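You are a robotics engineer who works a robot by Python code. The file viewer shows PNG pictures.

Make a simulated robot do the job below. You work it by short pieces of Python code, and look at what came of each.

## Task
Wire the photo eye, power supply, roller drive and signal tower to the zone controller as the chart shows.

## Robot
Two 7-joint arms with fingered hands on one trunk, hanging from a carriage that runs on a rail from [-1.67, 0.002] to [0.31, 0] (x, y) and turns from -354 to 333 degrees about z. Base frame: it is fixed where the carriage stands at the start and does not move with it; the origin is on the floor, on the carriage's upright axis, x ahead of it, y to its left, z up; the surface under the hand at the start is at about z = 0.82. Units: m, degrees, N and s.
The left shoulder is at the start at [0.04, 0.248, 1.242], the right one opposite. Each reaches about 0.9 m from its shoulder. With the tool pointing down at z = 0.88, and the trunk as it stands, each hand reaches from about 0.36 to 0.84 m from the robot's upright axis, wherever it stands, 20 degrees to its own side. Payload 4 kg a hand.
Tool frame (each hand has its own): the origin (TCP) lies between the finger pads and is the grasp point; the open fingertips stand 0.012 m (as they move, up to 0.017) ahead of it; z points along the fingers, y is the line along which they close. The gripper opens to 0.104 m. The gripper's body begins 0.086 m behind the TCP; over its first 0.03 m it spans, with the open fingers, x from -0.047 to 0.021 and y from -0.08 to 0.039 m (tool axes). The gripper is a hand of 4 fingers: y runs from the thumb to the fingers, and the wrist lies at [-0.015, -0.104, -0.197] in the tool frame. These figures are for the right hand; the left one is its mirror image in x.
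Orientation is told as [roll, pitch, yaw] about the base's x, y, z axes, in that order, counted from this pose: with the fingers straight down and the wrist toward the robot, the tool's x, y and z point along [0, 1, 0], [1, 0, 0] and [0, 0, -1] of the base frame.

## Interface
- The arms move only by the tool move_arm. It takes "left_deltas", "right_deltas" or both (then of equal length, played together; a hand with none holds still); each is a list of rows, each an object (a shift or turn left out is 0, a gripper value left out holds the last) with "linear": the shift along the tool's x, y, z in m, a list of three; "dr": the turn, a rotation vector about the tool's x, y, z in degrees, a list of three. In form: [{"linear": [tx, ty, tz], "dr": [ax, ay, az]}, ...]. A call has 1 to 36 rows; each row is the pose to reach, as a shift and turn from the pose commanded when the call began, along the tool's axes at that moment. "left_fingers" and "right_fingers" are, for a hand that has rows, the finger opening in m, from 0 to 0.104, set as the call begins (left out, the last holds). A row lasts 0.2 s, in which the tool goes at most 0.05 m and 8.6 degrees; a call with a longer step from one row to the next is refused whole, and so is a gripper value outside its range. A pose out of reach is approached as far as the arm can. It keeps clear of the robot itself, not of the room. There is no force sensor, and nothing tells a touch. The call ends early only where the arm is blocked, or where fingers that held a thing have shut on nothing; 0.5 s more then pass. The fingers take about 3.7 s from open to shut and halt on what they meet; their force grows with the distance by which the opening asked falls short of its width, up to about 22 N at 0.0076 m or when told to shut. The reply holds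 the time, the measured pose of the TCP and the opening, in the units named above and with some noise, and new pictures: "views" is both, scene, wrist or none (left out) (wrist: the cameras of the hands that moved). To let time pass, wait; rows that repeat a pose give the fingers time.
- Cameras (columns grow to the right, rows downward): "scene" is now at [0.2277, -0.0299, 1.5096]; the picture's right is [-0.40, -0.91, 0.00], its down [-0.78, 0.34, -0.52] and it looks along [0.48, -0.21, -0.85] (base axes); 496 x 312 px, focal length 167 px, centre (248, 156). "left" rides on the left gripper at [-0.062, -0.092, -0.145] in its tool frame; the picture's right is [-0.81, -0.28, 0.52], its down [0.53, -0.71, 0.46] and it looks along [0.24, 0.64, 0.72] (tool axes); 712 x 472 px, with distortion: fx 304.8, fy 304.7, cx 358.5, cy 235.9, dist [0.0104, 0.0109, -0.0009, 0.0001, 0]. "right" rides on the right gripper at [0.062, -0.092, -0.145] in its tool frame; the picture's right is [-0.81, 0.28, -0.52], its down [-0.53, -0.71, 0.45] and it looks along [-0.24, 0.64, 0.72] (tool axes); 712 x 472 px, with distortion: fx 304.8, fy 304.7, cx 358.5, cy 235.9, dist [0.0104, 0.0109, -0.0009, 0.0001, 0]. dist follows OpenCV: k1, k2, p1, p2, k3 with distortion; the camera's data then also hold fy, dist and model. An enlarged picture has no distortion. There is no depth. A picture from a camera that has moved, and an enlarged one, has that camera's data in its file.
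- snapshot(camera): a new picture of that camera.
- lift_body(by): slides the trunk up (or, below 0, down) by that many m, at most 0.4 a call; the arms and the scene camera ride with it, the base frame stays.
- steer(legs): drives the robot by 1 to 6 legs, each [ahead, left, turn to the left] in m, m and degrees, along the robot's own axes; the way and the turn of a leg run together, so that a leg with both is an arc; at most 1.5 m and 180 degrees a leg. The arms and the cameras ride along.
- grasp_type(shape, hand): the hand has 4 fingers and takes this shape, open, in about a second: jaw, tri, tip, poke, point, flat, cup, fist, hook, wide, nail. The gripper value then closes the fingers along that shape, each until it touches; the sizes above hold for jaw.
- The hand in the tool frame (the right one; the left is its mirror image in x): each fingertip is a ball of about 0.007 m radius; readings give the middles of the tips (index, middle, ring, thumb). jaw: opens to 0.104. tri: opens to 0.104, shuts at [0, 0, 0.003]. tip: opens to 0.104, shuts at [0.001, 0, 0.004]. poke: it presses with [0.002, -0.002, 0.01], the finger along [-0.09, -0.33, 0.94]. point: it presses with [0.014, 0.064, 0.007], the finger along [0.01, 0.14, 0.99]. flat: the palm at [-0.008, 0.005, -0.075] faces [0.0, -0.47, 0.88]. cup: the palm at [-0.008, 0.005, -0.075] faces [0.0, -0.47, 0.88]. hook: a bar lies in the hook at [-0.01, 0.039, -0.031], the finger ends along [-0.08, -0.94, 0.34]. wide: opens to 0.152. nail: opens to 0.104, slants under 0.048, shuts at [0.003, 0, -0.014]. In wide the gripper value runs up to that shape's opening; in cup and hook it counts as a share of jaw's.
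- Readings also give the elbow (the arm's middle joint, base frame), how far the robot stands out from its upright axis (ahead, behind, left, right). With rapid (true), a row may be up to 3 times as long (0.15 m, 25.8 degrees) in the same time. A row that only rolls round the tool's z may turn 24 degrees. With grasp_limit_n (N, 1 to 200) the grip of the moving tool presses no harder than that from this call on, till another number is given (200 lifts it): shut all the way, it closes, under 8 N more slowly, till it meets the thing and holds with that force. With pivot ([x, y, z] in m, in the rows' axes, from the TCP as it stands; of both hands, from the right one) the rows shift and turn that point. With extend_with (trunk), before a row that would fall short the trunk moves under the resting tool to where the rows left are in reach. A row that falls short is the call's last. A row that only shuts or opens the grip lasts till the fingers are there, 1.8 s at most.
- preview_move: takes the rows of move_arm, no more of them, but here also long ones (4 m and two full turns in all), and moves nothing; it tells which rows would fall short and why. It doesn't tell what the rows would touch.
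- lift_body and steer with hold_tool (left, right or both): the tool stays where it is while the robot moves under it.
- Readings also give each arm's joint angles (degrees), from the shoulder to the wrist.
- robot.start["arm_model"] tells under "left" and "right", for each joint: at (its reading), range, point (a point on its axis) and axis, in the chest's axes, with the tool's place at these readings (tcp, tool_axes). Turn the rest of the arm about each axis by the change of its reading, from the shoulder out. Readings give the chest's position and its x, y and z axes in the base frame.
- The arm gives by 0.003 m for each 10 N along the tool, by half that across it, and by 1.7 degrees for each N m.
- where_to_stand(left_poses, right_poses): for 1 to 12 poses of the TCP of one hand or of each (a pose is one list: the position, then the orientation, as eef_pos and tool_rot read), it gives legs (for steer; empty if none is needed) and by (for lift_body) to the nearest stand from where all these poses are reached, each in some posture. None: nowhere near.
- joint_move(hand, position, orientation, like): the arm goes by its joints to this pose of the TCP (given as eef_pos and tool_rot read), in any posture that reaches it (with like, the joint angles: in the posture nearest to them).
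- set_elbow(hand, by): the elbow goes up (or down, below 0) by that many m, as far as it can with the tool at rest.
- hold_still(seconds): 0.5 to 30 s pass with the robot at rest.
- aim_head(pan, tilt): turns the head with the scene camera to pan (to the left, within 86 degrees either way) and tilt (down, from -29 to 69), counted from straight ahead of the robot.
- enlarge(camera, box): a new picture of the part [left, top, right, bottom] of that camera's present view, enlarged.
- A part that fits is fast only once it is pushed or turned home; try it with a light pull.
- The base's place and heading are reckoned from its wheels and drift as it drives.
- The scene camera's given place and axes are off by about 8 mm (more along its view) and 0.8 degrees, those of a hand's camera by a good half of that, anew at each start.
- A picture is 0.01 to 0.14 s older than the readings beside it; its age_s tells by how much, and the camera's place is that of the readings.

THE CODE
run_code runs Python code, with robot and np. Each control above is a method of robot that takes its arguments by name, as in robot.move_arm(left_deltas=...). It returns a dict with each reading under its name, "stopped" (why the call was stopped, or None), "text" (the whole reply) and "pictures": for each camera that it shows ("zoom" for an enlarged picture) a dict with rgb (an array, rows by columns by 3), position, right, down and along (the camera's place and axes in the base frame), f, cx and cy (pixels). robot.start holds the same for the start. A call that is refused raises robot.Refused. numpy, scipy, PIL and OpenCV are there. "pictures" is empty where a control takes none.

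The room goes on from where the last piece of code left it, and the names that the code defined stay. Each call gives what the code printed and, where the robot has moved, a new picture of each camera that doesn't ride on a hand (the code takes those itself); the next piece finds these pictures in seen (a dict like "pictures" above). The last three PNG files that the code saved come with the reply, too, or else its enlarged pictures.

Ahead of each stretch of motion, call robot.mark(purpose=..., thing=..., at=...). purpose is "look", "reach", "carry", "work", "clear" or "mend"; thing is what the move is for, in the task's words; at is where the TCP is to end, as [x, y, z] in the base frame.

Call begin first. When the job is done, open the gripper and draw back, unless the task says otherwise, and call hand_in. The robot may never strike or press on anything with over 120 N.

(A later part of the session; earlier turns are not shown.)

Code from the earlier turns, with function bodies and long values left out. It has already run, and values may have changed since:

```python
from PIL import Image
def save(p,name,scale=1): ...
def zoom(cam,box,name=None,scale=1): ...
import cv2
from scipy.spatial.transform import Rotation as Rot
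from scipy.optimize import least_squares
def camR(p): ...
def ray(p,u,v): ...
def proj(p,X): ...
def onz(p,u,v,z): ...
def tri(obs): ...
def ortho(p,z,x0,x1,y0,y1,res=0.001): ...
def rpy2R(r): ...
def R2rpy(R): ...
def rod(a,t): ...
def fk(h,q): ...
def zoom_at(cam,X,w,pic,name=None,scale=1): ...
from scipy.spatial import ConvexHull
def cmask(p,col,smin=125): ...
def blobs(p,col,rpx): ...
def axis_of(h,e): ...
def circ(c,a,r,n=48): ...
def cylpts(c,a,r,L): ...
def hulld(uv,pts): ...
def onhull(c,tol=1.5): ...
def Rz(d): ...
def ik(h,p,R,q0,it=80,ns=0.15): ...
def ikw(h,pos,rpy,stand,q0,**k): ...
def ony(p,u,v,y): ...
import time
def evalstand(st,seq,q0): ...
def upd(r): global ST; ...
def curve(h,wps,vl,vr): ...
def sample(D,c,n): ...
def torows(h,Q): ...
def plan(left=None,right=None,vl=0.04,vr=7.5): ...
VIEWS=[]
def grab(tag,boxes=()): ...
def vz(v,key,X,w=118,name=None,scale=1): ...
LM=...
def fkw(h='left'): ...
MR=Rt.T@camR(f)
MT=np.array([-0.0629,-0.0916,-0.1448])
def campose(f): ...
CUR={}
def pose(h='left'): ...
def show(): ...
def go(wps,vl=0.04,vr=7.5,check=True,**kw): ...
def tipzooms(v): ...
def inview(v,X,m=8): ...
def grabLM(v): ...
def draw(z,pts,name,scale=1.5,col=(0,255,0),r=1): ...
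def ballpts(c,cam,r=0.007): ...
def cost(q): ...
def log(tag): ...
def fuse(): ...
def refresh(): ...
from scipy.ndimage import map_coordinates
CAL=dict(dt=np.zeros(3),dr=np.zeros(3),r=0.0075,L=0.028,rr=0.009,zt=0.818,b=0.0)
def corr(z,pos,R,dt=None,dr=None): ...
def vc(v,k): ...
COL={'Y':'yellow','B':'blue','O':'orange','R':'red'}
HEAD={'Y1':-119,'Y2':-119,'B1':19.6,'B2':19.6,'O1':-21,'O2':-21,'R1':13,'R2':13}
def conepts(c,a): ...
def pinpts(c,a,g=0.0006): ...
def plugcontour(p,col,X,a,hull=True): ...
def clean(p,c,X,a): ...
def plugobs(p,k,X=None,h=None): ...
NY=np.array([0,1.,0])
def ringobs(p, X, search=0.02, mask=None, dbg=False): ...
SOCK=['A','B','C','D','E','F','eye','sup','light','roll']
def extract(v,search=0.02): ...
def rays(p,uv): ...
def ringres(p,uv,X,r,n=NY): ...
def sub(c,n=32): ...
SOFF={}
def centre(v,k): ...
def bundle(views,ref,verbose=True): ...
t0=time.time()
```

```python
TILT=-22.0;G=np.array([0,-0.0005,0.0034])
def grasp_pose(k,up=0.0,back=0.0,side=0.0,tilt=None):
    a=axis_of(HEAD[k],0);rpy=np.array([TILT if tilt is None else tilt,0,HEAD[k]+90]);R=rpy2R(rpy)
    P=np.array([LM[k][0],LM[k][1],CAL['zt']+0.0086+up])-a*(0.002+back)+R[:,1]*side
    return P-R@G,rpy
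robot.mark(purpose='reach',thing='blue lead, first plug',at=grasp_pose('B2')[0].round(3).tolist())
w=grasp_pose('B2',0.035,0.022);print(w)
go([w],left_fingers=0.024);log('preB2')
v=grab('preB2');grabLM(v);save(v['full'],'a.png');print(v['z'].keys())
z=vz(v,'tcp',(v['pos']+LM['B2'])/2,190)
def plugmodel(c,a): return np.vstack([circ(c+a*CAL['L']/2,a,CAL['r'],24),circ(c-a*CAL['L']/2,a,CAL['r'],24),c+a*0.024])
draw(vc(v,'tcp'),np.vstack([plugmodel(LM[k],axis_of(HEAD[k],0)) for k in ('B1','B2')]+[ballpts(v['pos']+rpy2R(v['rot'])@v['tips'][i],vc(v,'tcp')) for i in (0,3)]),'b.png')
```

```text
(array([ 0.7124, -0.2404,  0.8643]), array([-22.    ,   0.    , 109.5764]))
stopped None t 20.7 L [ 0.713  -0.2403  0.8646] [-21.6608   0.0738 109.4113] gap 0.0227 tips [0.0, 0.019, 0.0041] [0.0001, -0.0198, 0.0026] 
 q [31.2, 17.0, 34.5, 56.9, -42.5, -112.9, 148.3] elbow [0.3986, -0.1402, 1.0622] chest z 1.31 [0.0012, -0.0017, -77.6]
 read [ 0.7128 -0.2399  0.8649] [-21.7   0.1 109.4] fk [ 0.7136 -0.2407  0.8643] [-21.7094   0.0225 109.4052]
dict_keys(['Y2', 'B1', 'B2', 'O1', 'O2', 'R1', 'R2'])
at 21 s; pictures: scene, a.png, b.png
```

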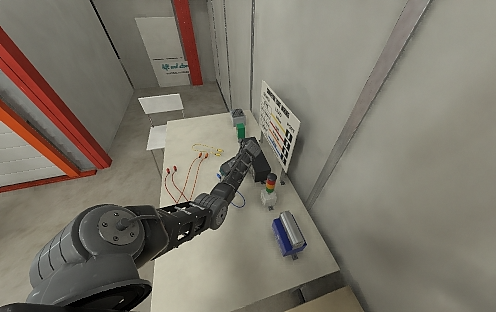

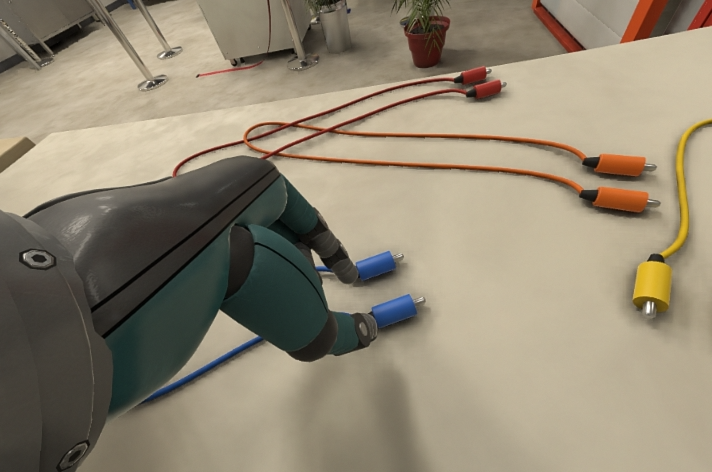

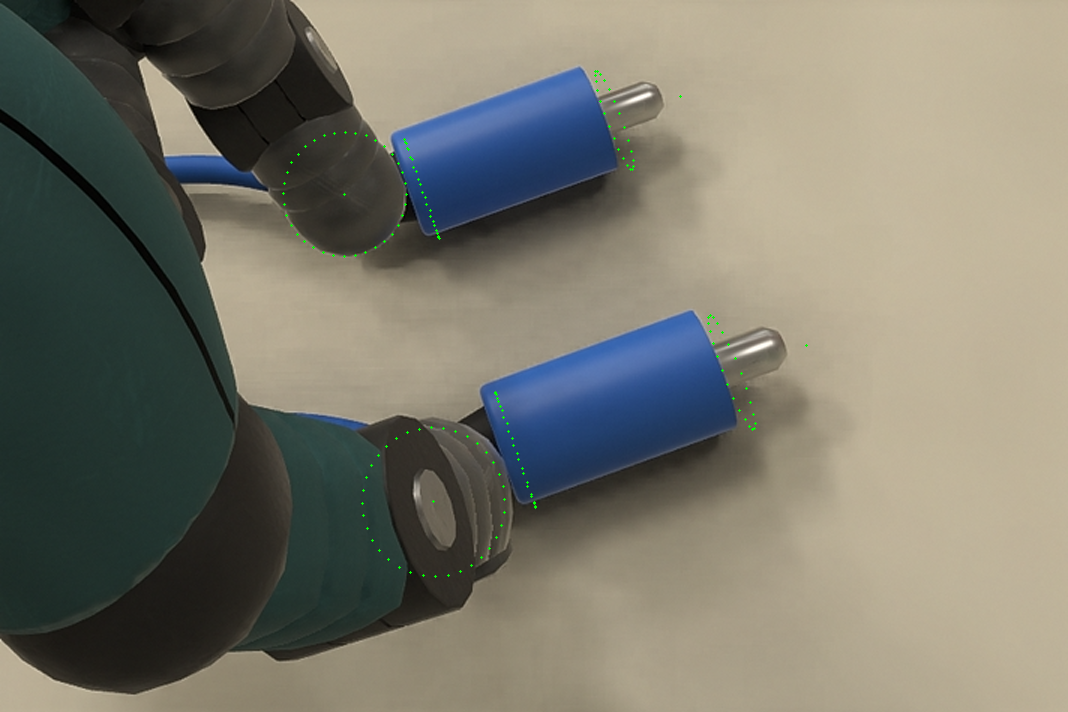

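```python
extract(v)
for vv in VIEWS:
    vv['obs'].pop('F',None)
v['z']['index']=v['z']['tcp'];v['tipobs']={'index':(345/1.5,195/1.5,2)}
bundle(VIEWS,1)
draw(vc(v,'B2'),plugmodel(LM['B2'],axis_of(HEAD['B2'],0)),'a.png')
```

```text
preB2 {'Y2': 609, 'B1': 478, 'B2': 549, 'O1': 568, 'O2': 616, 'R1': 301, 'R2': 302}
cost 192.5 it 6
dt [-0.0035 -0.0011 -0.0001] +- [0.0005 0.0005 0.0007]
dr [-0.0036  0.0003 -0.0013] +- [0.001  0.0008 0.0025]
r 0.00739 +- 4e-05; L 0.02821 +- 0.00016; rr 0.00915 +- 4e-05; zt 0.81923 +- 0.00095; b 0.09645 +- 0.16197; yaw -0.00654 +- 0.00357; 
stand 0 [-0.0003  0.0017 -0.0002 -0.002 ]
stand 1 [ 0. -0.  0.  0.]
A [ 0.8833 -0.3805  0.8647] 0 [0.0011 0.0008 0.001 ]
B [ 0.8375 -0.3805  0.8646] 0 [0.001  0.0008 0.001 ]
B1 [ 0.7212 -0.1948  0.8266] 19.6 [0.0005 0.0006 0.0053]
B2 [ 0.7349 -0.2328  0.8266] 19.6 [0.0005 0.0006 0.005 ]
C [ 0.7915 -0.3804  0.8645] 0 [0.0009 0.0008 0.001 ]
D [ 0.7457 -0.3804  0.8644] 0 [0.0009 0.0008 0.0011]
E [ 0.6997 -0.3804  0.8641] 0 [0.0009 0.001  0.0014]
O1 [ 0.9213 -0.1081  0.8266] -21.6 [0.0008 0.0009 0.007 ]
O2 [ 0.9059 -0.1461  0.8266] -21.6 [0.0007 0.0008 0.0064]
R1 [0.8396 0.0848 0.8266] 13.1 [0.0009 0.0011 0.0068]
R2 [0.8485 0.0461 0.8266] 12.8 [0.0009 0.001  0.0064]
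Y1 [ 0.9279 -0.2394  0.8266] -119.1 [0.0008 0.0008 0.0111]
Y2 [ 0.8931 -0.2198  0.8266] -119.4 [0.0007 0.0007 0.0044]
eye [ 1.0378 -0.3809  0.8645] 0 [0.0017 0.0011 0.0012]
sup [ 1.2264 -0.3811  0.8648] 0 [0.0026 0.0015 0.0013]
start [-0.0001  0.0004  0.0001 -0.0008 -0.0003  0.0003]
lifted [-0.0001  0.0003 -0.0006  0.001   0.001   0.0004]
reach0 [ 0.0002 -0.0006  0.0003 -0.0004 -0.0003 -0.0005]
s1a [-0.0005 -0.0001  0.0004  0.0003 -0.0004 -0.0001]
preB2 [ 0.0005  0.0001 -0.0002  0.0005  0.0004  0.0003]
at 21 s; pictures: a.png
```

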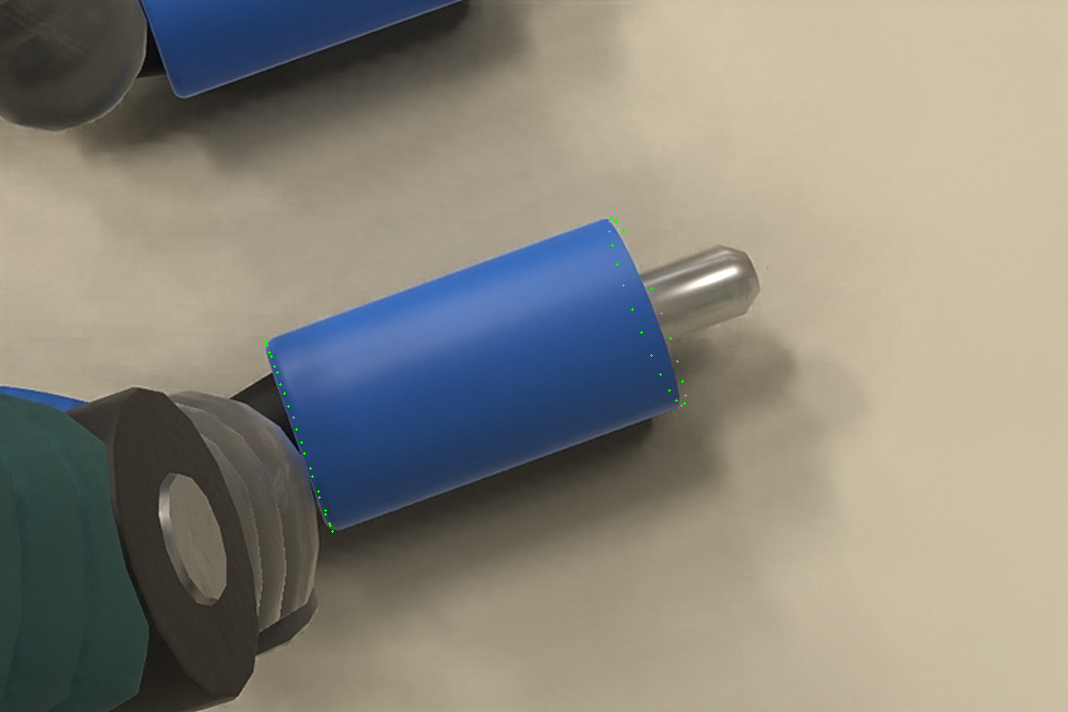

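```python
def usefit(v): CUR['pose']=(v['pos']+v['d'][:3],R2rpy(Rot.from_rotvec(v['d'][3:]).as_matrix()@rpy2R(v['rot'])))
usefit(v)
w=grasp_pose('B2');print(w)
go([grasp_pose('B2',0.014,0.003),w],vl=0.012);log('atB2')
def tcpview(tag,k=None,name='a.png',w=130):
    v=grab(tag);R=rpy2R(v['rot']);vz(v,'tcp',v['pos']+R@np.array([-0.006,0,0.005]),w);p=vc(v,'tcp')
    pts=[ballpts(v['pos']+R@v['tips'][i],p) for i in (0,3)]
    if k: pts.append(plugmodel(LM[k],axis_of(HEAD[k],0)))
    draw(p,np.vstack(pts),name);return v
v=tcpview('atB2','B2')
PR=robot.snapshot(camera='right')['pictures']['right'];zoom_at('right',v['pos'],60,PR,'b.png',1.3)
```

```text
(array([ 0.7316, -0.2334,  0.831 ]), array([-22.    ,   0.    , 109.5721]))
stopped None t 21.9 L [ 0.7323 -0.2331  0.8323] [-22.4672  -0.0125 109.9085] gap 0.0226 tips [0.0, 0.019, 0.0041] [0.0001, -0.0198, 0.0026] 
 q [34.9, 18.8, 38.6, 45.4, -45.8, -104.9, 151.8] elbow [0.4109, -0.1471, 1.0782] chest z 1.3108 [0.0012, -0.0017, -77.6]
 read [ 0.7315 -0.2322  0.831 ] [-22.5   0.  109.9] fk [ 0.7333 -0.2335  0.8327] [-22.4774   0.0186 109.9086]
at 22 s; pictures: scene, a.png, b.png
```

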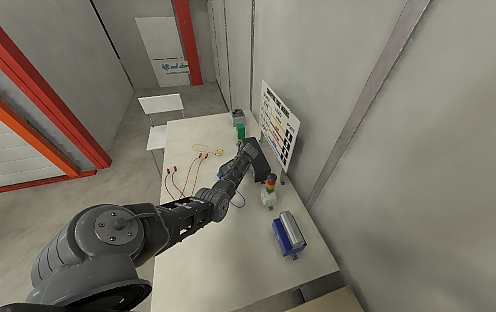

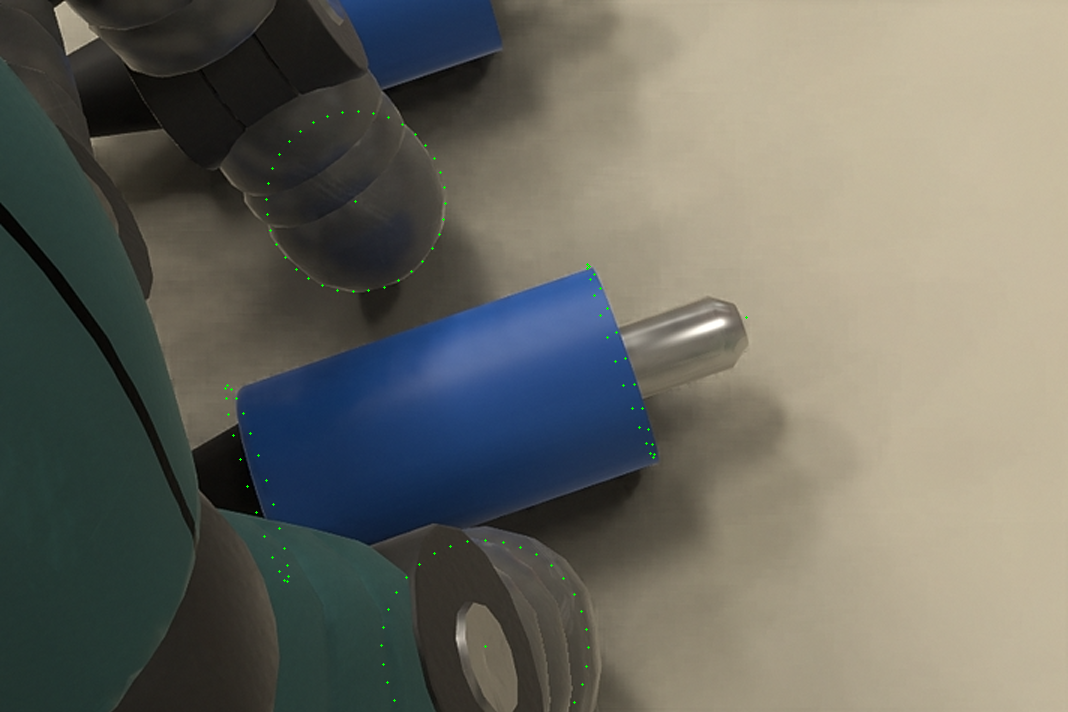

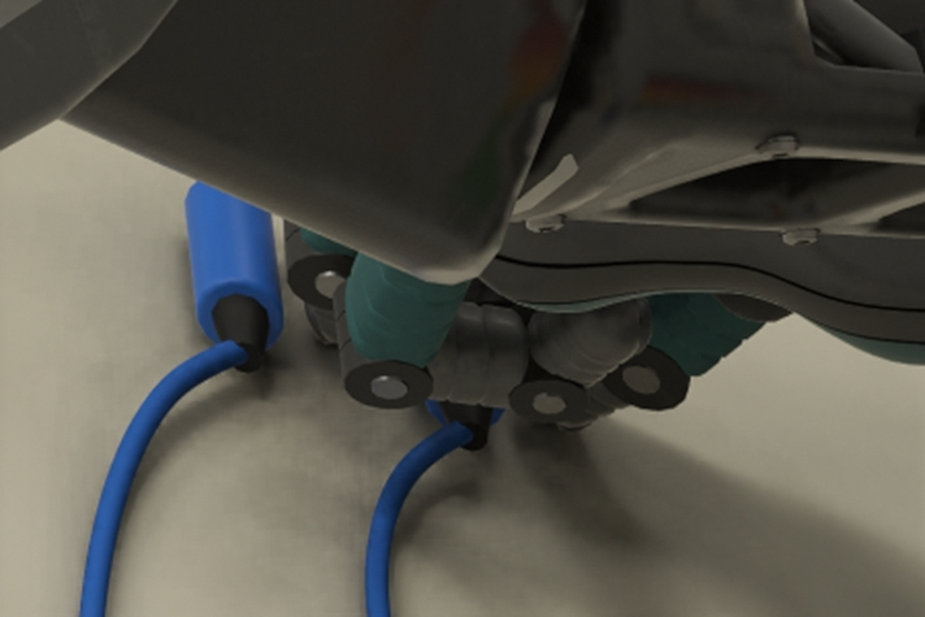

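```python
RT=rpy2R([TILT,0,0])   # tool in the 'insertion' frame: pin along -y
def inhand(v,col,key='tcp',held=True,name=None,x0=None,quiet=False):
    p=corr(v['z'][key],np.zeros(3),RT)
    c0=RT@G+np.array([0,-0.002,-0.001]);x=np.r_[c0,-0.09,0] if x0 is None else x0.copy()
    A=lambda x:axis_of(x[3]*1000,x[4]*1000)
    c=plugcontour(p,col,x[:3],A(x))
    pri=lambda x:np.r_[(x[0]-c0[0])/(0.0005 if held else 0.005),(x[2]-c0[2])/0.003,(x[3]+0.09)/0.005,x[4]/0.008]
    cc=c
    for sc,th in ((6,10),(2,4),(1,2.5),(1,2.5)):
        x=least_squares(lambda x:np.r_[(hulld(proj(p,cylpts(x[:3],A(x),CAL['r'],CAL['L'])),cc)-CAL['b'])/4,pri(x)],x,loss='soft_l1' if sc>1 else 'linear',f_scale=sc/4,x_scale=0.001).x
        res=hulld(proj(p,cylpts(x[:3],A(x),CAL['r'],CAL['L'])),c);cc=c[np.abs(res)<th]
    if not quiet: print('plug vs pinch (mm) side,along,up',((x[:3]-RT@G)*1000*[1,-1,1]).round(2),'yaw',round(x[3]*1000+90,2),'pitch',round(x[4]*1000,2),'n',len(cc),'/',len(c),'rms',res[np.abs(res)<th].std().round(2))
    if name: draw(p,plugmodel(x[:3],A(x)),name)
    v['ih']=x
    return RT.T@x[:3],RT.T@A(x)
c_t,a_t=inhand(v,'blue',held=False,name='a.png')
print('plug in base',v['pos']+rpy2R(v['rot'])@c_t)
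```

```text
plug vs pinch (mm) side,along,up [ 0.41  1.46 -4.18] yaw -0.1 pitch -0.34 n 579 / 659 rms 0.52
plug in base [ 0.7349 -0.2322  0.825 ]
at 22 s; pictures: a.png
```

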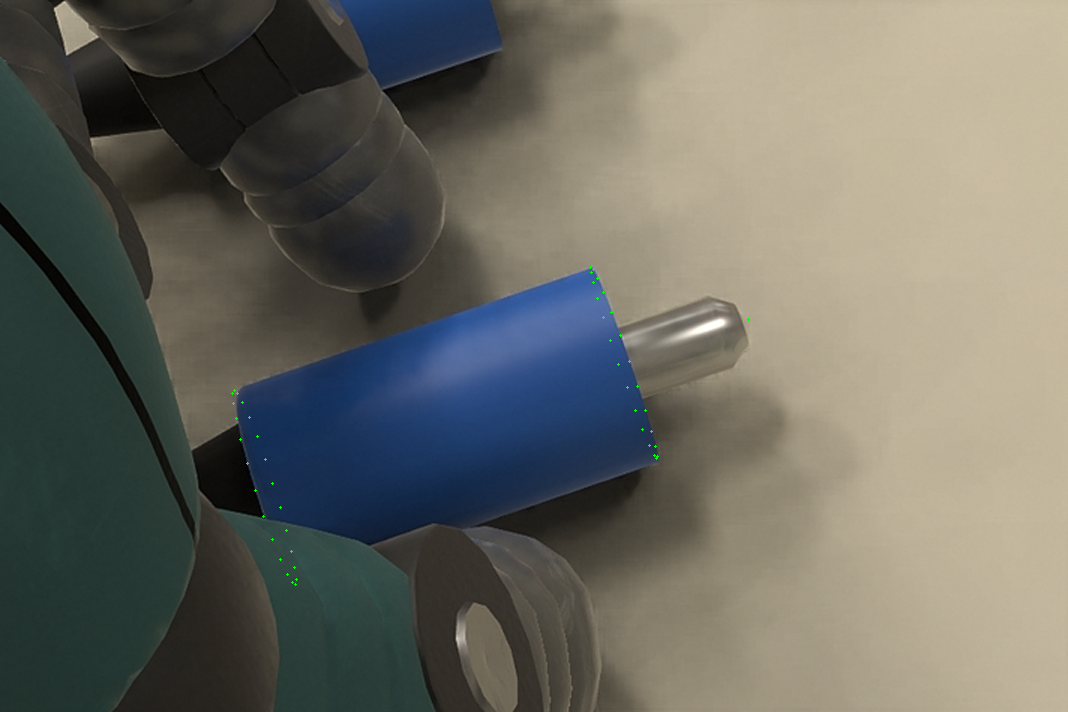

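```python
def rel(d,dr=(0,0,0),n=1,hold=0,**kw):
    # shift d and turn dr (degrees), both in base axes, about the TCP
    p,r=pose();R=rpy2R(r);rows=[{'linear':(R.T@np.array(d,float)*min(i+1,n)/n).tolist(),'dr':(R.T@np.array(dr,float)*min(i+1,n)/n).tolist()} for i in range(n+hold)]
    r=upd(robot.move_arm(left_deltas=rows,**kw));refresh();show()
    if r['stopped']: print(r['text'])
    return r
rel([0,0,-0.002]);log('lower')
v=tcpview('atB2b','B2');c_t,a_t=inhand(v,'blue',held=False)
print('plug in base',v['pos']+rpy2R(v['rot'])@c_t)
PR=robot.snapshot(camera='right')['pictures']['right'];zoom_at('right',v['pos'],60,PR,'b.png',1.3)
```

```text
stopped None t 22.6 L [ 0.7317 -0.2338  0.8313] [-22.4501   0.1529 109.8011] gap 0.0253 tips [0.0002, 0.0183, 0.0029] [-0.0015, -0.0194, 0.0022] 
 q [34.7, 18.6, 38.6, 45.7, -45.7, -104.8, 151.8] elbow [0.4115, -0.1449, 1.0794] chest z 1.3107 [0.0012, -0.0017, -77.6]
 read [ 0.7312 -0.2325  0.8306] [-22.5   0.2 109.8] fk [ 0.7324 -0.2341  0.8316] [-22.4637   0.1698 109.7905]
plug vs pinch (mm) side,along,up [ 0.97  1.76 -3.79] yaw -0.09 pitch -0.53 n 577 / 642 rms 0.51
plug in base [ 0.7345 -0.2323  0.8244]
at 23 s; pictures: scene, a.png, b.png
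```

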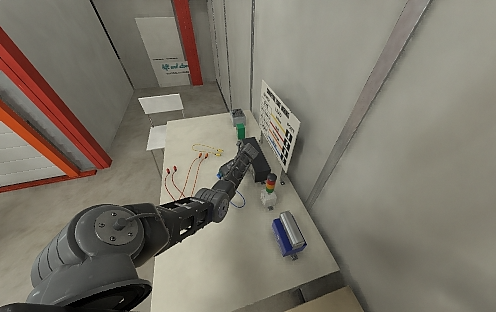

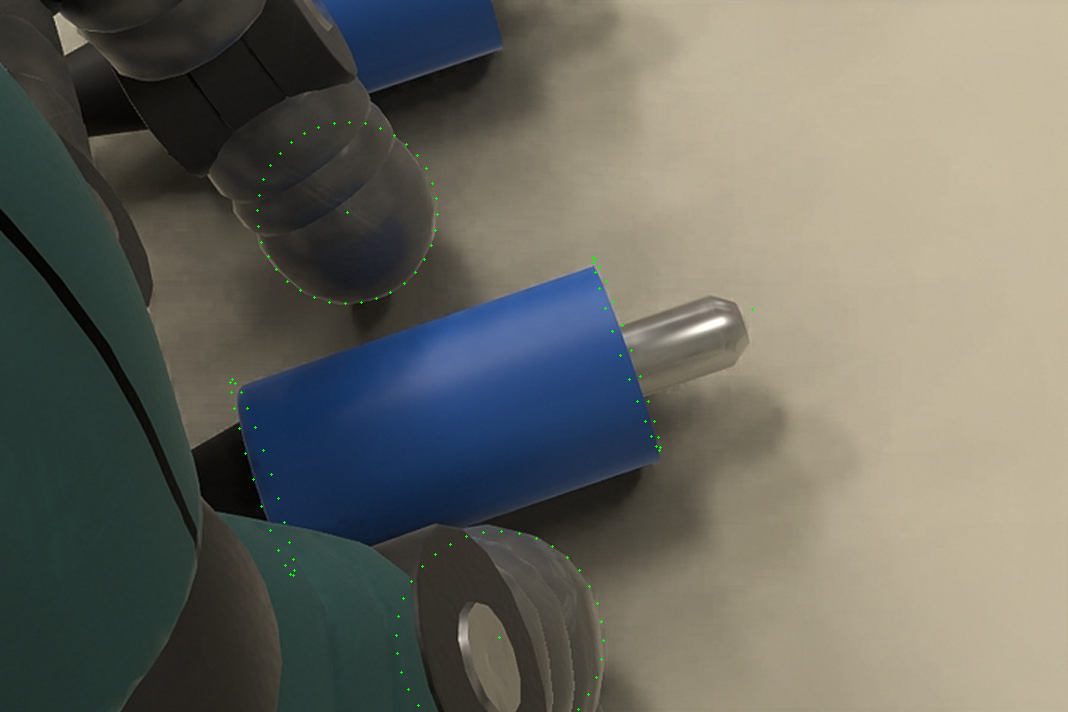

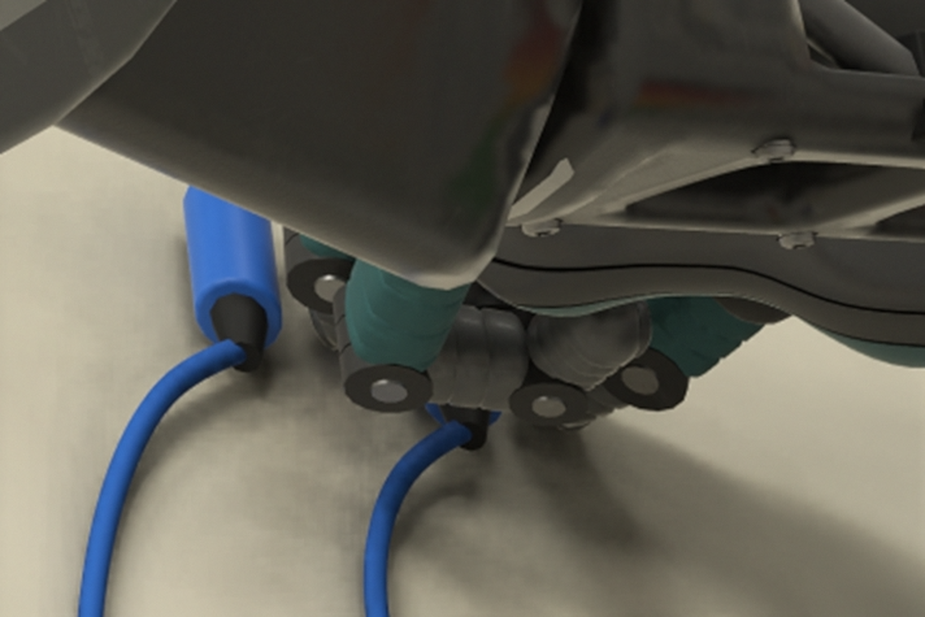

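```python
rel([0,0,0.0012],hold=5,left_fingers=0.0);log('closed')
v=tcpview('closedB2','B2');c_t,a_t=inhand(v,'blue',held=False)
print('plug in base',v['pos']+rpy2R(v['rot'])@c_t)
```

```text
stopped None t 24.3 L [ 0.7321 -0.2338  0.8315] [-22.4872   0.1056 109.8182] gap 0.0068 tips [-0.0009, 0.0108, 0.0035] [-0.0009, -0.0118, 0.0034] 
 q [34.8, 18.6, 38.6, 45.6, -45.8, -104.8, 151.9] elbow [0.4115, -0.1449, 1.0794] chest z 1.3107 [0.0012, -0.0017, -77.6]
 read [ 0.7315 -0.2324  0.8307] [-22.5   0.1 109.8] fk [ 0.7328 -0.2343  0.832 ] [-22.5509   0.1634 109.8439]
plug vs pinch (mm) side,along,up [ 1.99  1.85 -4.36] yaw -4.53 pitch 3.47 n 320 / 375 rms 0.72
plug in base [ 0.7346 -0.2313  0.8241]
at 24 s; pictures: scene, a.png
```

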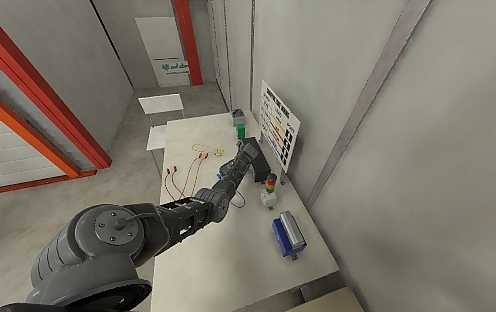

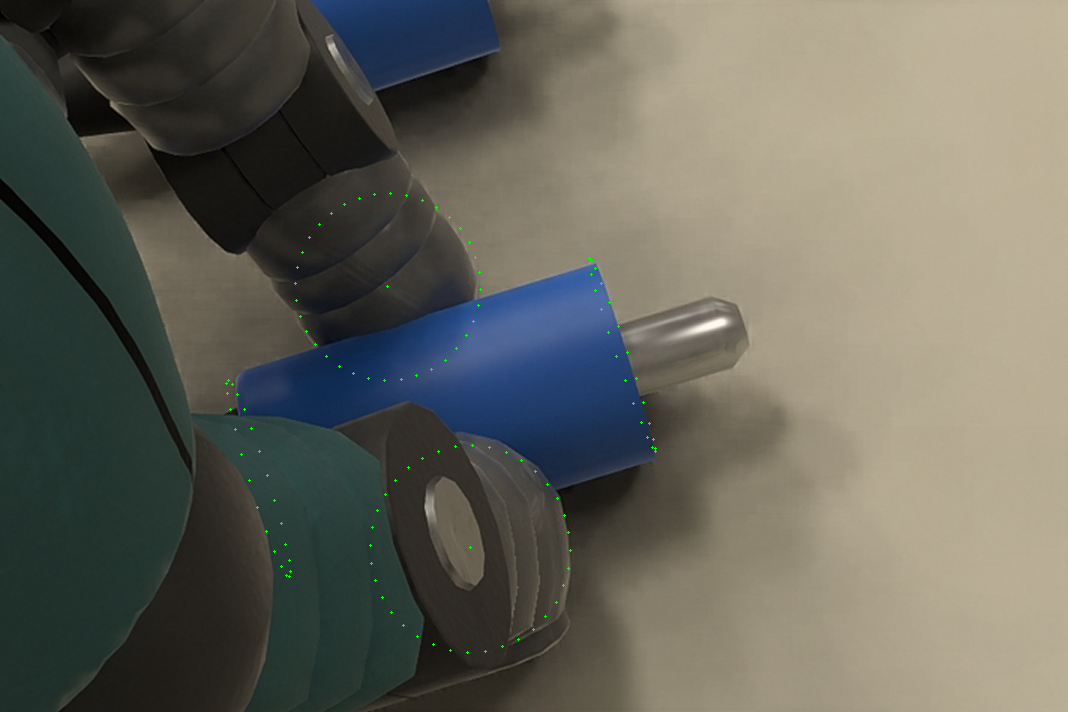

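```python
robot.mark(purpose='carry',thing='blue plug to the signal tower',at=[0.5,-0.362,0.87])
rel([-0.004,0,0.02],n=3)
v=tcpview('liftB2');c_t,a_t=inhand(v,'blue',held=False,name='c.png')
PR=robot.snapshot(camera='right')['pictures']['right'];zoom_at('right',v['pos'],60,PR,'b.png',1.3)
```

```text
stopped None t 25.4 L [ 0.7277 -0.2338  0.8504] [-22.3388  -0.0602 109.8519] gap 0.007 tips [-0.0023, 0.0114, 0.0042] [-0.0009, -0.0118, 0.0034] 
 q [33.6, 17.5, 38.3, 51.1, -46.2, -108.2, 149.2] elbow [0.4039, -0.1457, 1.0706] chest z 1.3107 [0.0012, -0.0017, -77.6]
plug vs pinch (mm) side,along,up [ 2.62  1.94 -5.21] yaw -4.03 pitch -0.97 n 340 / 400 rms 0.56
at 25 s; pictures: scene, a.png, c.png, b.png
```

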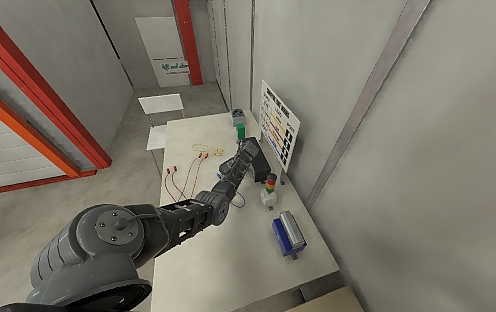

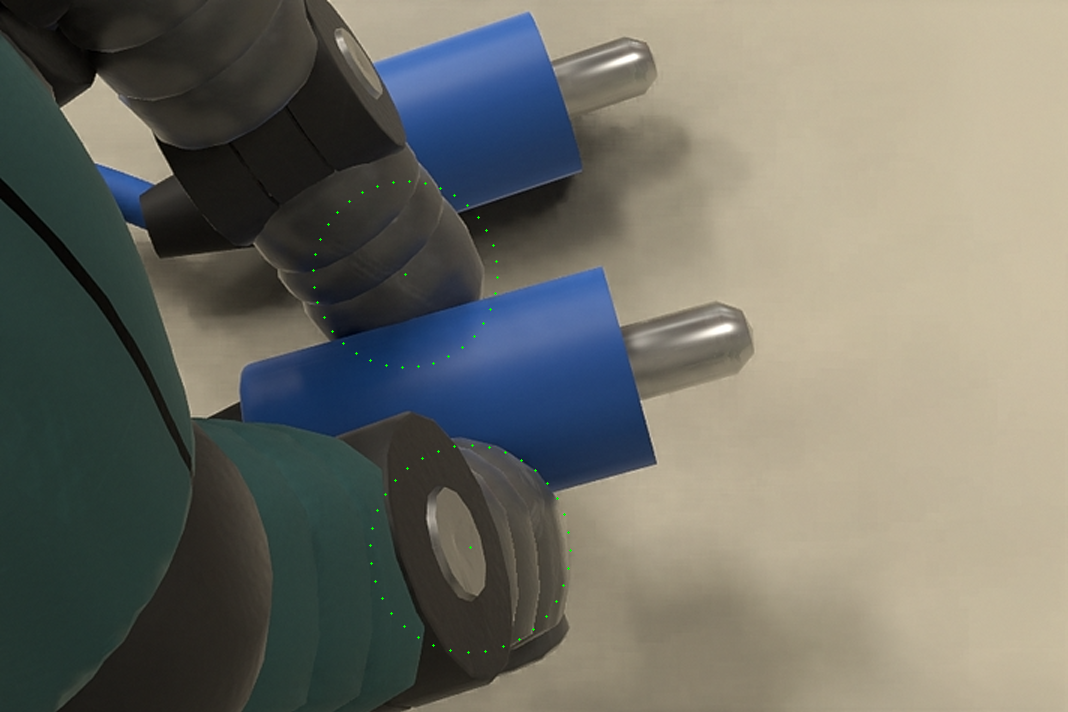

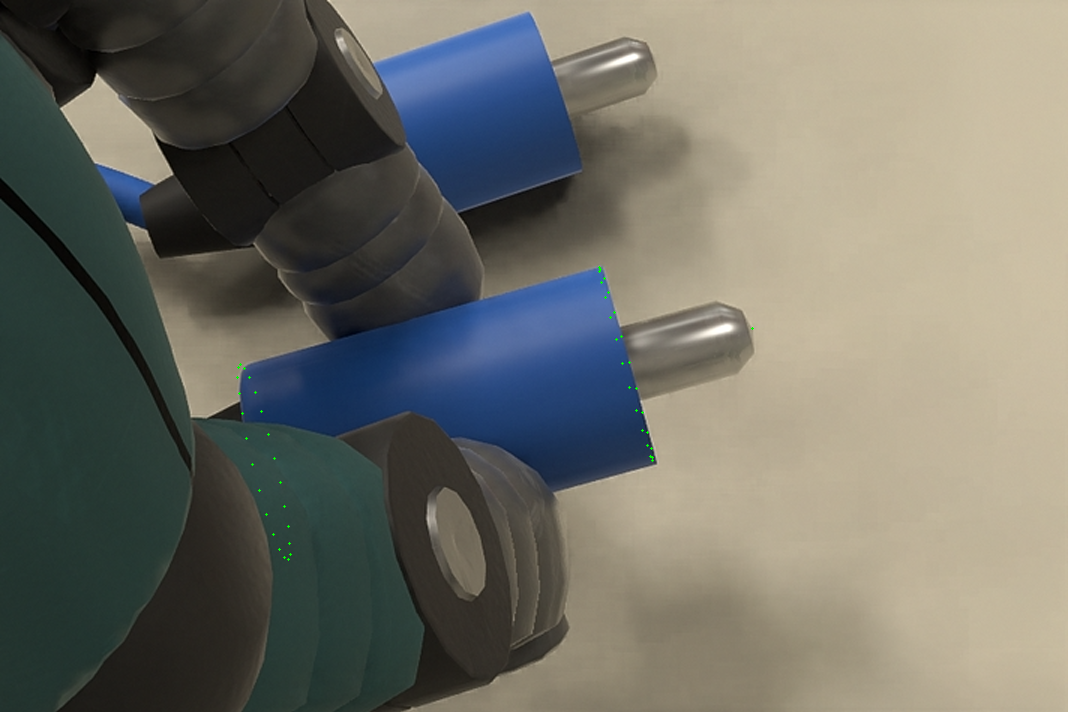

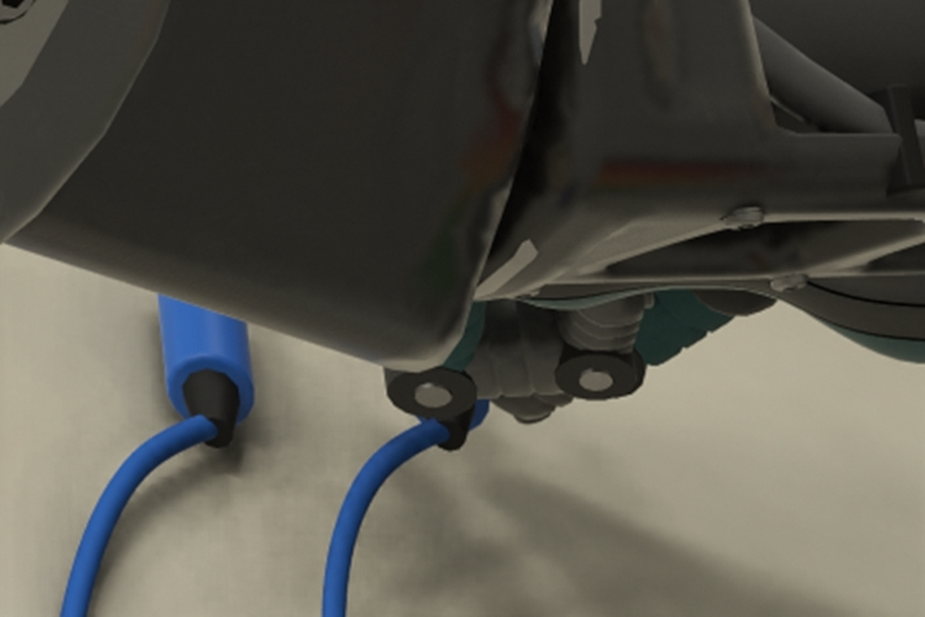

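```python
LM['light']=np.array([0.499,-0.3805,0.8645]);LM['roll']=np.array([0.311,-0.3805,0.8645])
go([([0.665,-0.205,0.88],[-22,0,65]),([0.499,-0.285,0.872],[-22,0,3])]);log('preLight')
v=tcpview('preLight');c_t,a_t=inhand(v,'blue',held=False);inhand(v,'blue',held=True)
for k in SOCK:
    if inview(v,LM[k]): vz(v,k,LM[k])
save(v['full'],'c.png');print(v['z'].keys())
PR=robot.snapshot(camera='right')['pictures']['right'];zr=zoom_at('right',(v['pos']+LM['light'])/2,100,PR,'b.png',1.5)
```

```text
stopped None t 29.0 L [ 0.4982 -0.2842  0.8712] [-22.0632   0.0926   2.6733] gap 0.0071 tips [-0.0019, 0.0122, 0.0053] [-0.0024, -0.0119, 0.0027] 
 q [-26.6, 14.9, 9.4, 125.2, -17.0, -75.2, 90.8] elbow [0.3104, 0.1406, 1.0172] chest z 1.3108 [0.0012, -0.0017, -77.6]
 read [ 0.4971 -0.2842  0.8713] [-22.    0.1   2.7] fk [ 0.4989 -0.2846  0.871 ] [-22.1486   0.0801   2.6992]
plug vs pinch (mm) side,along,up [ 2.22 14.75 -4.41] yaw 9.03 pitch -27.56 n 114 / 276 rms 1.53
plug vs pinch (mm) side,along,up [ 0.05  5.67 -3.18] yaw 11.27 pitch 9.26 n 92 / 276 rms 1.41
dict_keys(['tcp', 'A', 'B', 'C', 'D', 'E', 'F', 'eye', 'light'])
at 29 s; pictures: scene, a.png, c.png, b.png
```

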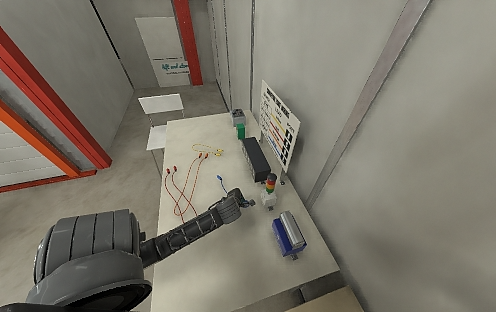

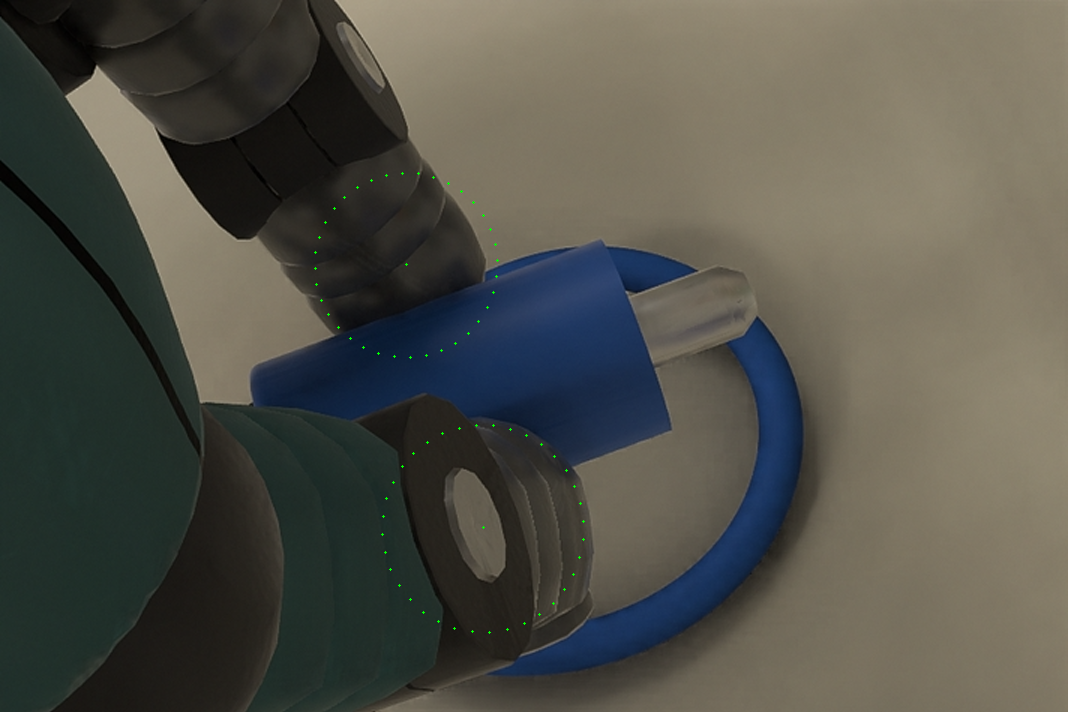

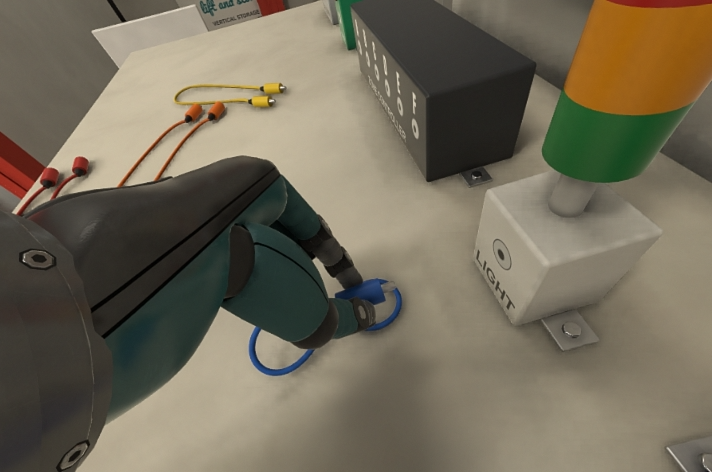

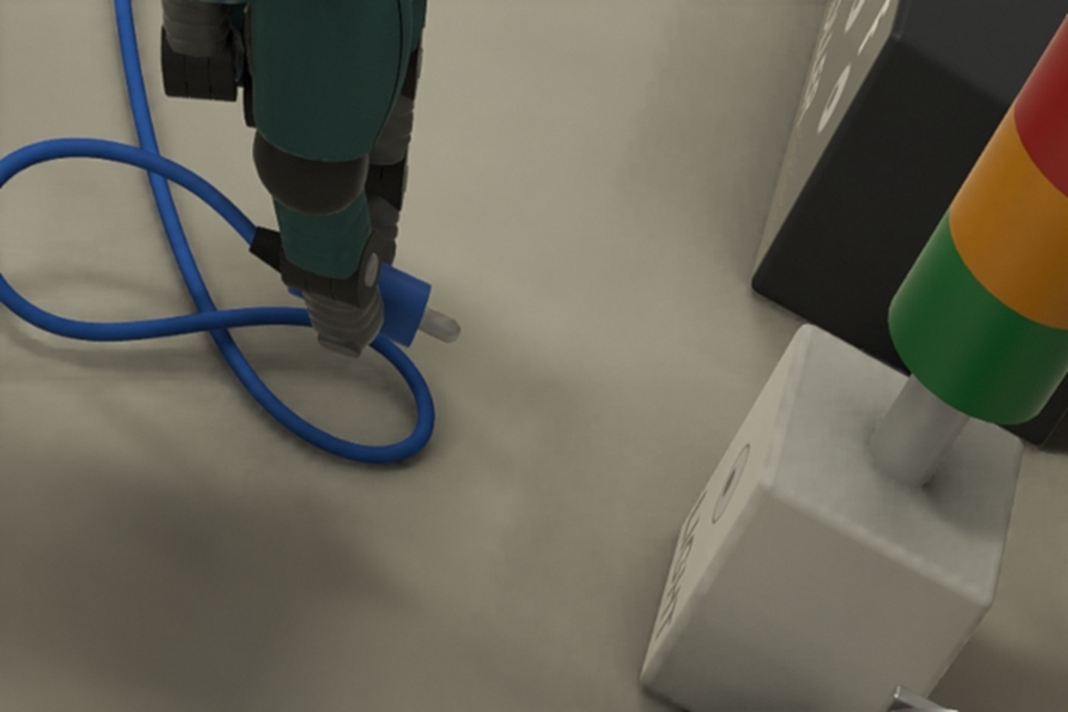

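```python
def pinmodel(c,a): return np.vstack([circ(c+a*0.014,a,0.00265),circ(c+a*0.0212,a,0.00265),circ(c+a*0.0230,a,0.0019),c+a*0.0238])
def plugmodel(c,a): return np.vstack([circ(c+a*CAL['L']/2,a,CAL['r'],24),circ(c-a*CAL['L']/2,a,CAL['r'],24),circ(c+a*0.0212,a,0.00265,8),c+a*0.0238])
def outline(uv,step):
    h=ConvexHull(uv);V=uv[h.vertices];V=np.vstack([V,V[0]]);d=np.diff(V,axis=0);l=np.linalg.norm(d,axis=1);s=np.r_[0,np.cumsum(l)]
    t=np.arange(0,s[-1],step);i=np.searchsorted(s,t,side='right')-1;T=d[i]/l[i,None]
    return V[i]+T*(t-s[i])[:,None],np.c_[T[:,1],-T[:,0]]
def samp(img,P): return np.stack([map_coordinates(img[...,k],[P[...,1]-0.5,P[...,0]-0.5],order=1,mode='nearest') for k in range(img.shape[2])],-1)
def plugedges(p,col,c,a,rng_mm):
    ppm=p['f']/((c-p['position'])@p['along'])/1000
    if '_b' not in p: p['_b']=cv2.GaussianBlur(np.asarray(p['rgb']).astype(np.float32),(0,0),0.9);p['_m']=cmask(p,col,80 if col=='blue' else 120).astype(np.float32)[...,None]
    s=np.arange(-max(rng_mm*ppm,2.5),max(rng_mm*ppm,2.5)+.01,0.25);out=[]
    B=proj(p,cylpts(c,a,CAL['r'],CAL['L']));Pn=proj(p,pinmodel(c,a));Cn=proj(p,conepts(c,a))
    for kind,uv in (('b',B),('p',Pn)):
        Q,N=outline(uv,max(1.5,0.45*ppm));pr=samp(p['_b'],Q[:,None]+N[:,None]*s[None,:,None]);g=np.linalg.norm(np.gradient(pr,axis=1),axis=2)*4
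        if kind=='b':
            d=max(2.5,0.3*ppm)
            g*=samp(p['_m'],Q[:,None]+N[:,None]*(s[None,:,None]-d))[...,0]*(1-samp(p['_m'],Q[:,None]+N[:,None]*(s[None,:,None]+d))[...,0])>0.3
            ok=(hulld(Cn,Q)>0.3*ppm)&((hulld(Pn,Q)>0.3*ppm)|((p['position']-c-a*0.014)@a<0))
        else: ok=hulld(B,Q)>1.0*ppm
        k=g.argmax(1);ok&=(g.max(1)>4)&(k>0)&(k<len(s)-1)
        out.append((Q+N*s[k][:,None])[ok])
    return out,ppm
def fitplug(ps,col,x0,prior=None,rngs=(2.5,1.5,0.8,0.5,0.4),w=None):
    x=np.array(x0,float);A=lambda x:axis_of(x[3]*1000,x[4]*1000)
    for rg in rngs:
        E=[plugedges(p,col,x[:3],A(x),rg) for p in ps];sc=max(1,rg*2)
        def f(x):
            o=[]
            for p,((eb,ep),ppm) in zip(ps,E):
                for uv,e,wt in ((cylpts(x[:3],A(x),CAL['r'],CAL['L']),eb,0.22),(pinmodel(x[:3],A(x)),ep,0.13)):
                    if len(e): r=(hulld(proj(p,uv),e)-0.5)/sc;o.append(wt*sc*np.sign(r)*np.sqrt(np.log1p(r*r)))
            o.append((x-x0)/np.array([.005,.005,.005,.015,.015]))
            if prior: o.append(prior(x))
            return np.concatenate(o)
        r=least_squares(f,x,x_scale=0.001,diff_step=None);x=r.x
    sd=np.sqrt(np.diag(np.linalg.inv(r.jac.T@r.jac)))*1000
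    return x,sd,E
def drawfit(p,x,E,name,extra=None,scale=1.5,crop=None):
    im=cv2.resize(np.asarray(p['rgb']).astype(np.uint8),None,fx=scale,fy=scale,interpolation=cv2.INTER_CUBIC)
    for e in E[0]:
        for u,w in e: cv2.circle(im,(int(u*scale),int(w*scale)),1,(255,0,255),-1)
    pts=plugmodel(x[:3],axis_of(x[3]*1000,x[4]*1000))
    if extra is not None: pts=np.vstack([pts,extra])
    for u,w in proj(p,pts):
        if abs(u)<5000: cv2.circle(im,(int(u*scale),int(w*scale)),1,(0,255,0),-1)
    if crop:
        u,w=proj(p,x[:3]+axis_of(x[3]*1000,x[4]*1000)*0.014)[0]*scale;im=im[max(0,int(w-crop*0.7)):int(w+crop*0.7),max(0,int(u-crop)):int(u+crop)]
    Image.fromarray(im).save(name)
for k in ('A','B','C','D','eye'): v['z'].pop(k)
for k in ('Y1','Y2','O1','O2','R1','R2'): vz(v,k,LM[k])
extract(v,0.012);bundle(VIEWS,1)
draw(vc(v,'light'),circ(LM['light'],NY,CAL['rr']),'c.png')
```

```text
E ring [ 0.7    -0.3804  0.8644] r 0.0091 90 score 59
F ring [ 0.6516 -0.3794  0.8661] r 0.00899 90 score 62
light ring [ 0.5005 -0.3805  0.8628] r 0.00936 90 score 62
preLight {'E': 90, 'F': 90, 'light': 90, 'Y1': 228, 'Y2': 227, 'O1': 169, 'O2': 164, 'R2': 187}
cost 244.4 it 8
dt [-0.0036 -0.0012 -0.0002] +- [0.0004 0.0005 0.0006]
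dr [-0.0038  0.0003 -0.0013] +- [0.001  0.0007 0.0021]
r 0.00737 +- 3e-05; L 0.0281 +- 0.00015; rr 0.00913 +- 3e-05; zt 0.81994 +- 0.00077; b 0.18617 +- 0.15795; yaw -0.00634 +- 0.00316; 
stand 0 [ 0.0004  0.0014 -0.0003 -0.0023]
stand 1 [-0. -0.  0.  0.]
A [ 0.883  -0.3805  0.8653] 0 [0.001  0.0008 0.0008]
B [ 0.8373 -0.3804  0.8652] 0 [0.0009 0.0007 0.0009]
B1 [ 0.7213 -0.195   0.8273] 19.6 [0.0004 0.0005 0.0052]
B2 [ 0.7349 -0.233   0.8273] 19.6 [0.0004 0.0005 0.0048]
C [ 0.7914 -0.3803  0.8651] 0 [0.0008 0.0007 0.0009]
D [ 0.7456 -0.3803  0.865 ] 0 [0.0008 0.0007 0.0009]
E [ 0.6998 -0.3804  0.8646] 0 [0.0006 0.0006 0.0007]
F [ 0.6531 -0.38    0.8651] 0 [0.0023 0.0009 0.0016]
O1 [ 0.921  -0.1086  0.8273] -21.5 [0.0007 0.0008 0.0066]
O2 [ 0.9057 -0.1466  0.8273] -21.7 [0.0007 0.0008 0.006 ]
R1 [0.8396 0.084  0.8273] 13.0 [0.0008 0.0009 0.0067]
R2 [0.8485 0.0454 0.8273] 12.9 [0.0008 0.0009 0.0058]
Y1 [ 0.9276 -0.2396  0.8273] -119.4 [0.0008 0.0008 0.0101]
Y2 [ 0.8929 -0.22    0.8273] -119.4 [0.0007 0.0007 0.0042]
eye [ 1.0372 -0.3809  0.8651] 0 [0.0016 0.0011 0.001 ]
light [ 0.4975 -0.3784  0.8674] 0 [0.001  0.001  0.0017]
sup [ 1.2254 -0.3812  0.8655] 0 [0.0023 0.0015 0.0012]
start [-0.      0.0004  0.     -0.0006 -0.0001  0.0003]
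lifted [ 0.      0.0003 -0.0008  0.0012  0.0012  0.0004]
reach0 [ 0.     -0.0006  0.0003 -0.0004 -0.0002 -0.0004]
s1a [-0.0001 -0.0002  0.0004  0.0003 -0.0003 -0.0005]
preB2 [ 0.0005  0.0002 -0.0001  0.0005  0.0004 -0.0001]
preLight [-0.0005 -0.      0.0001 -0.0003 -0.0006  0.0009]
at 29 s; pictures: c.png
```

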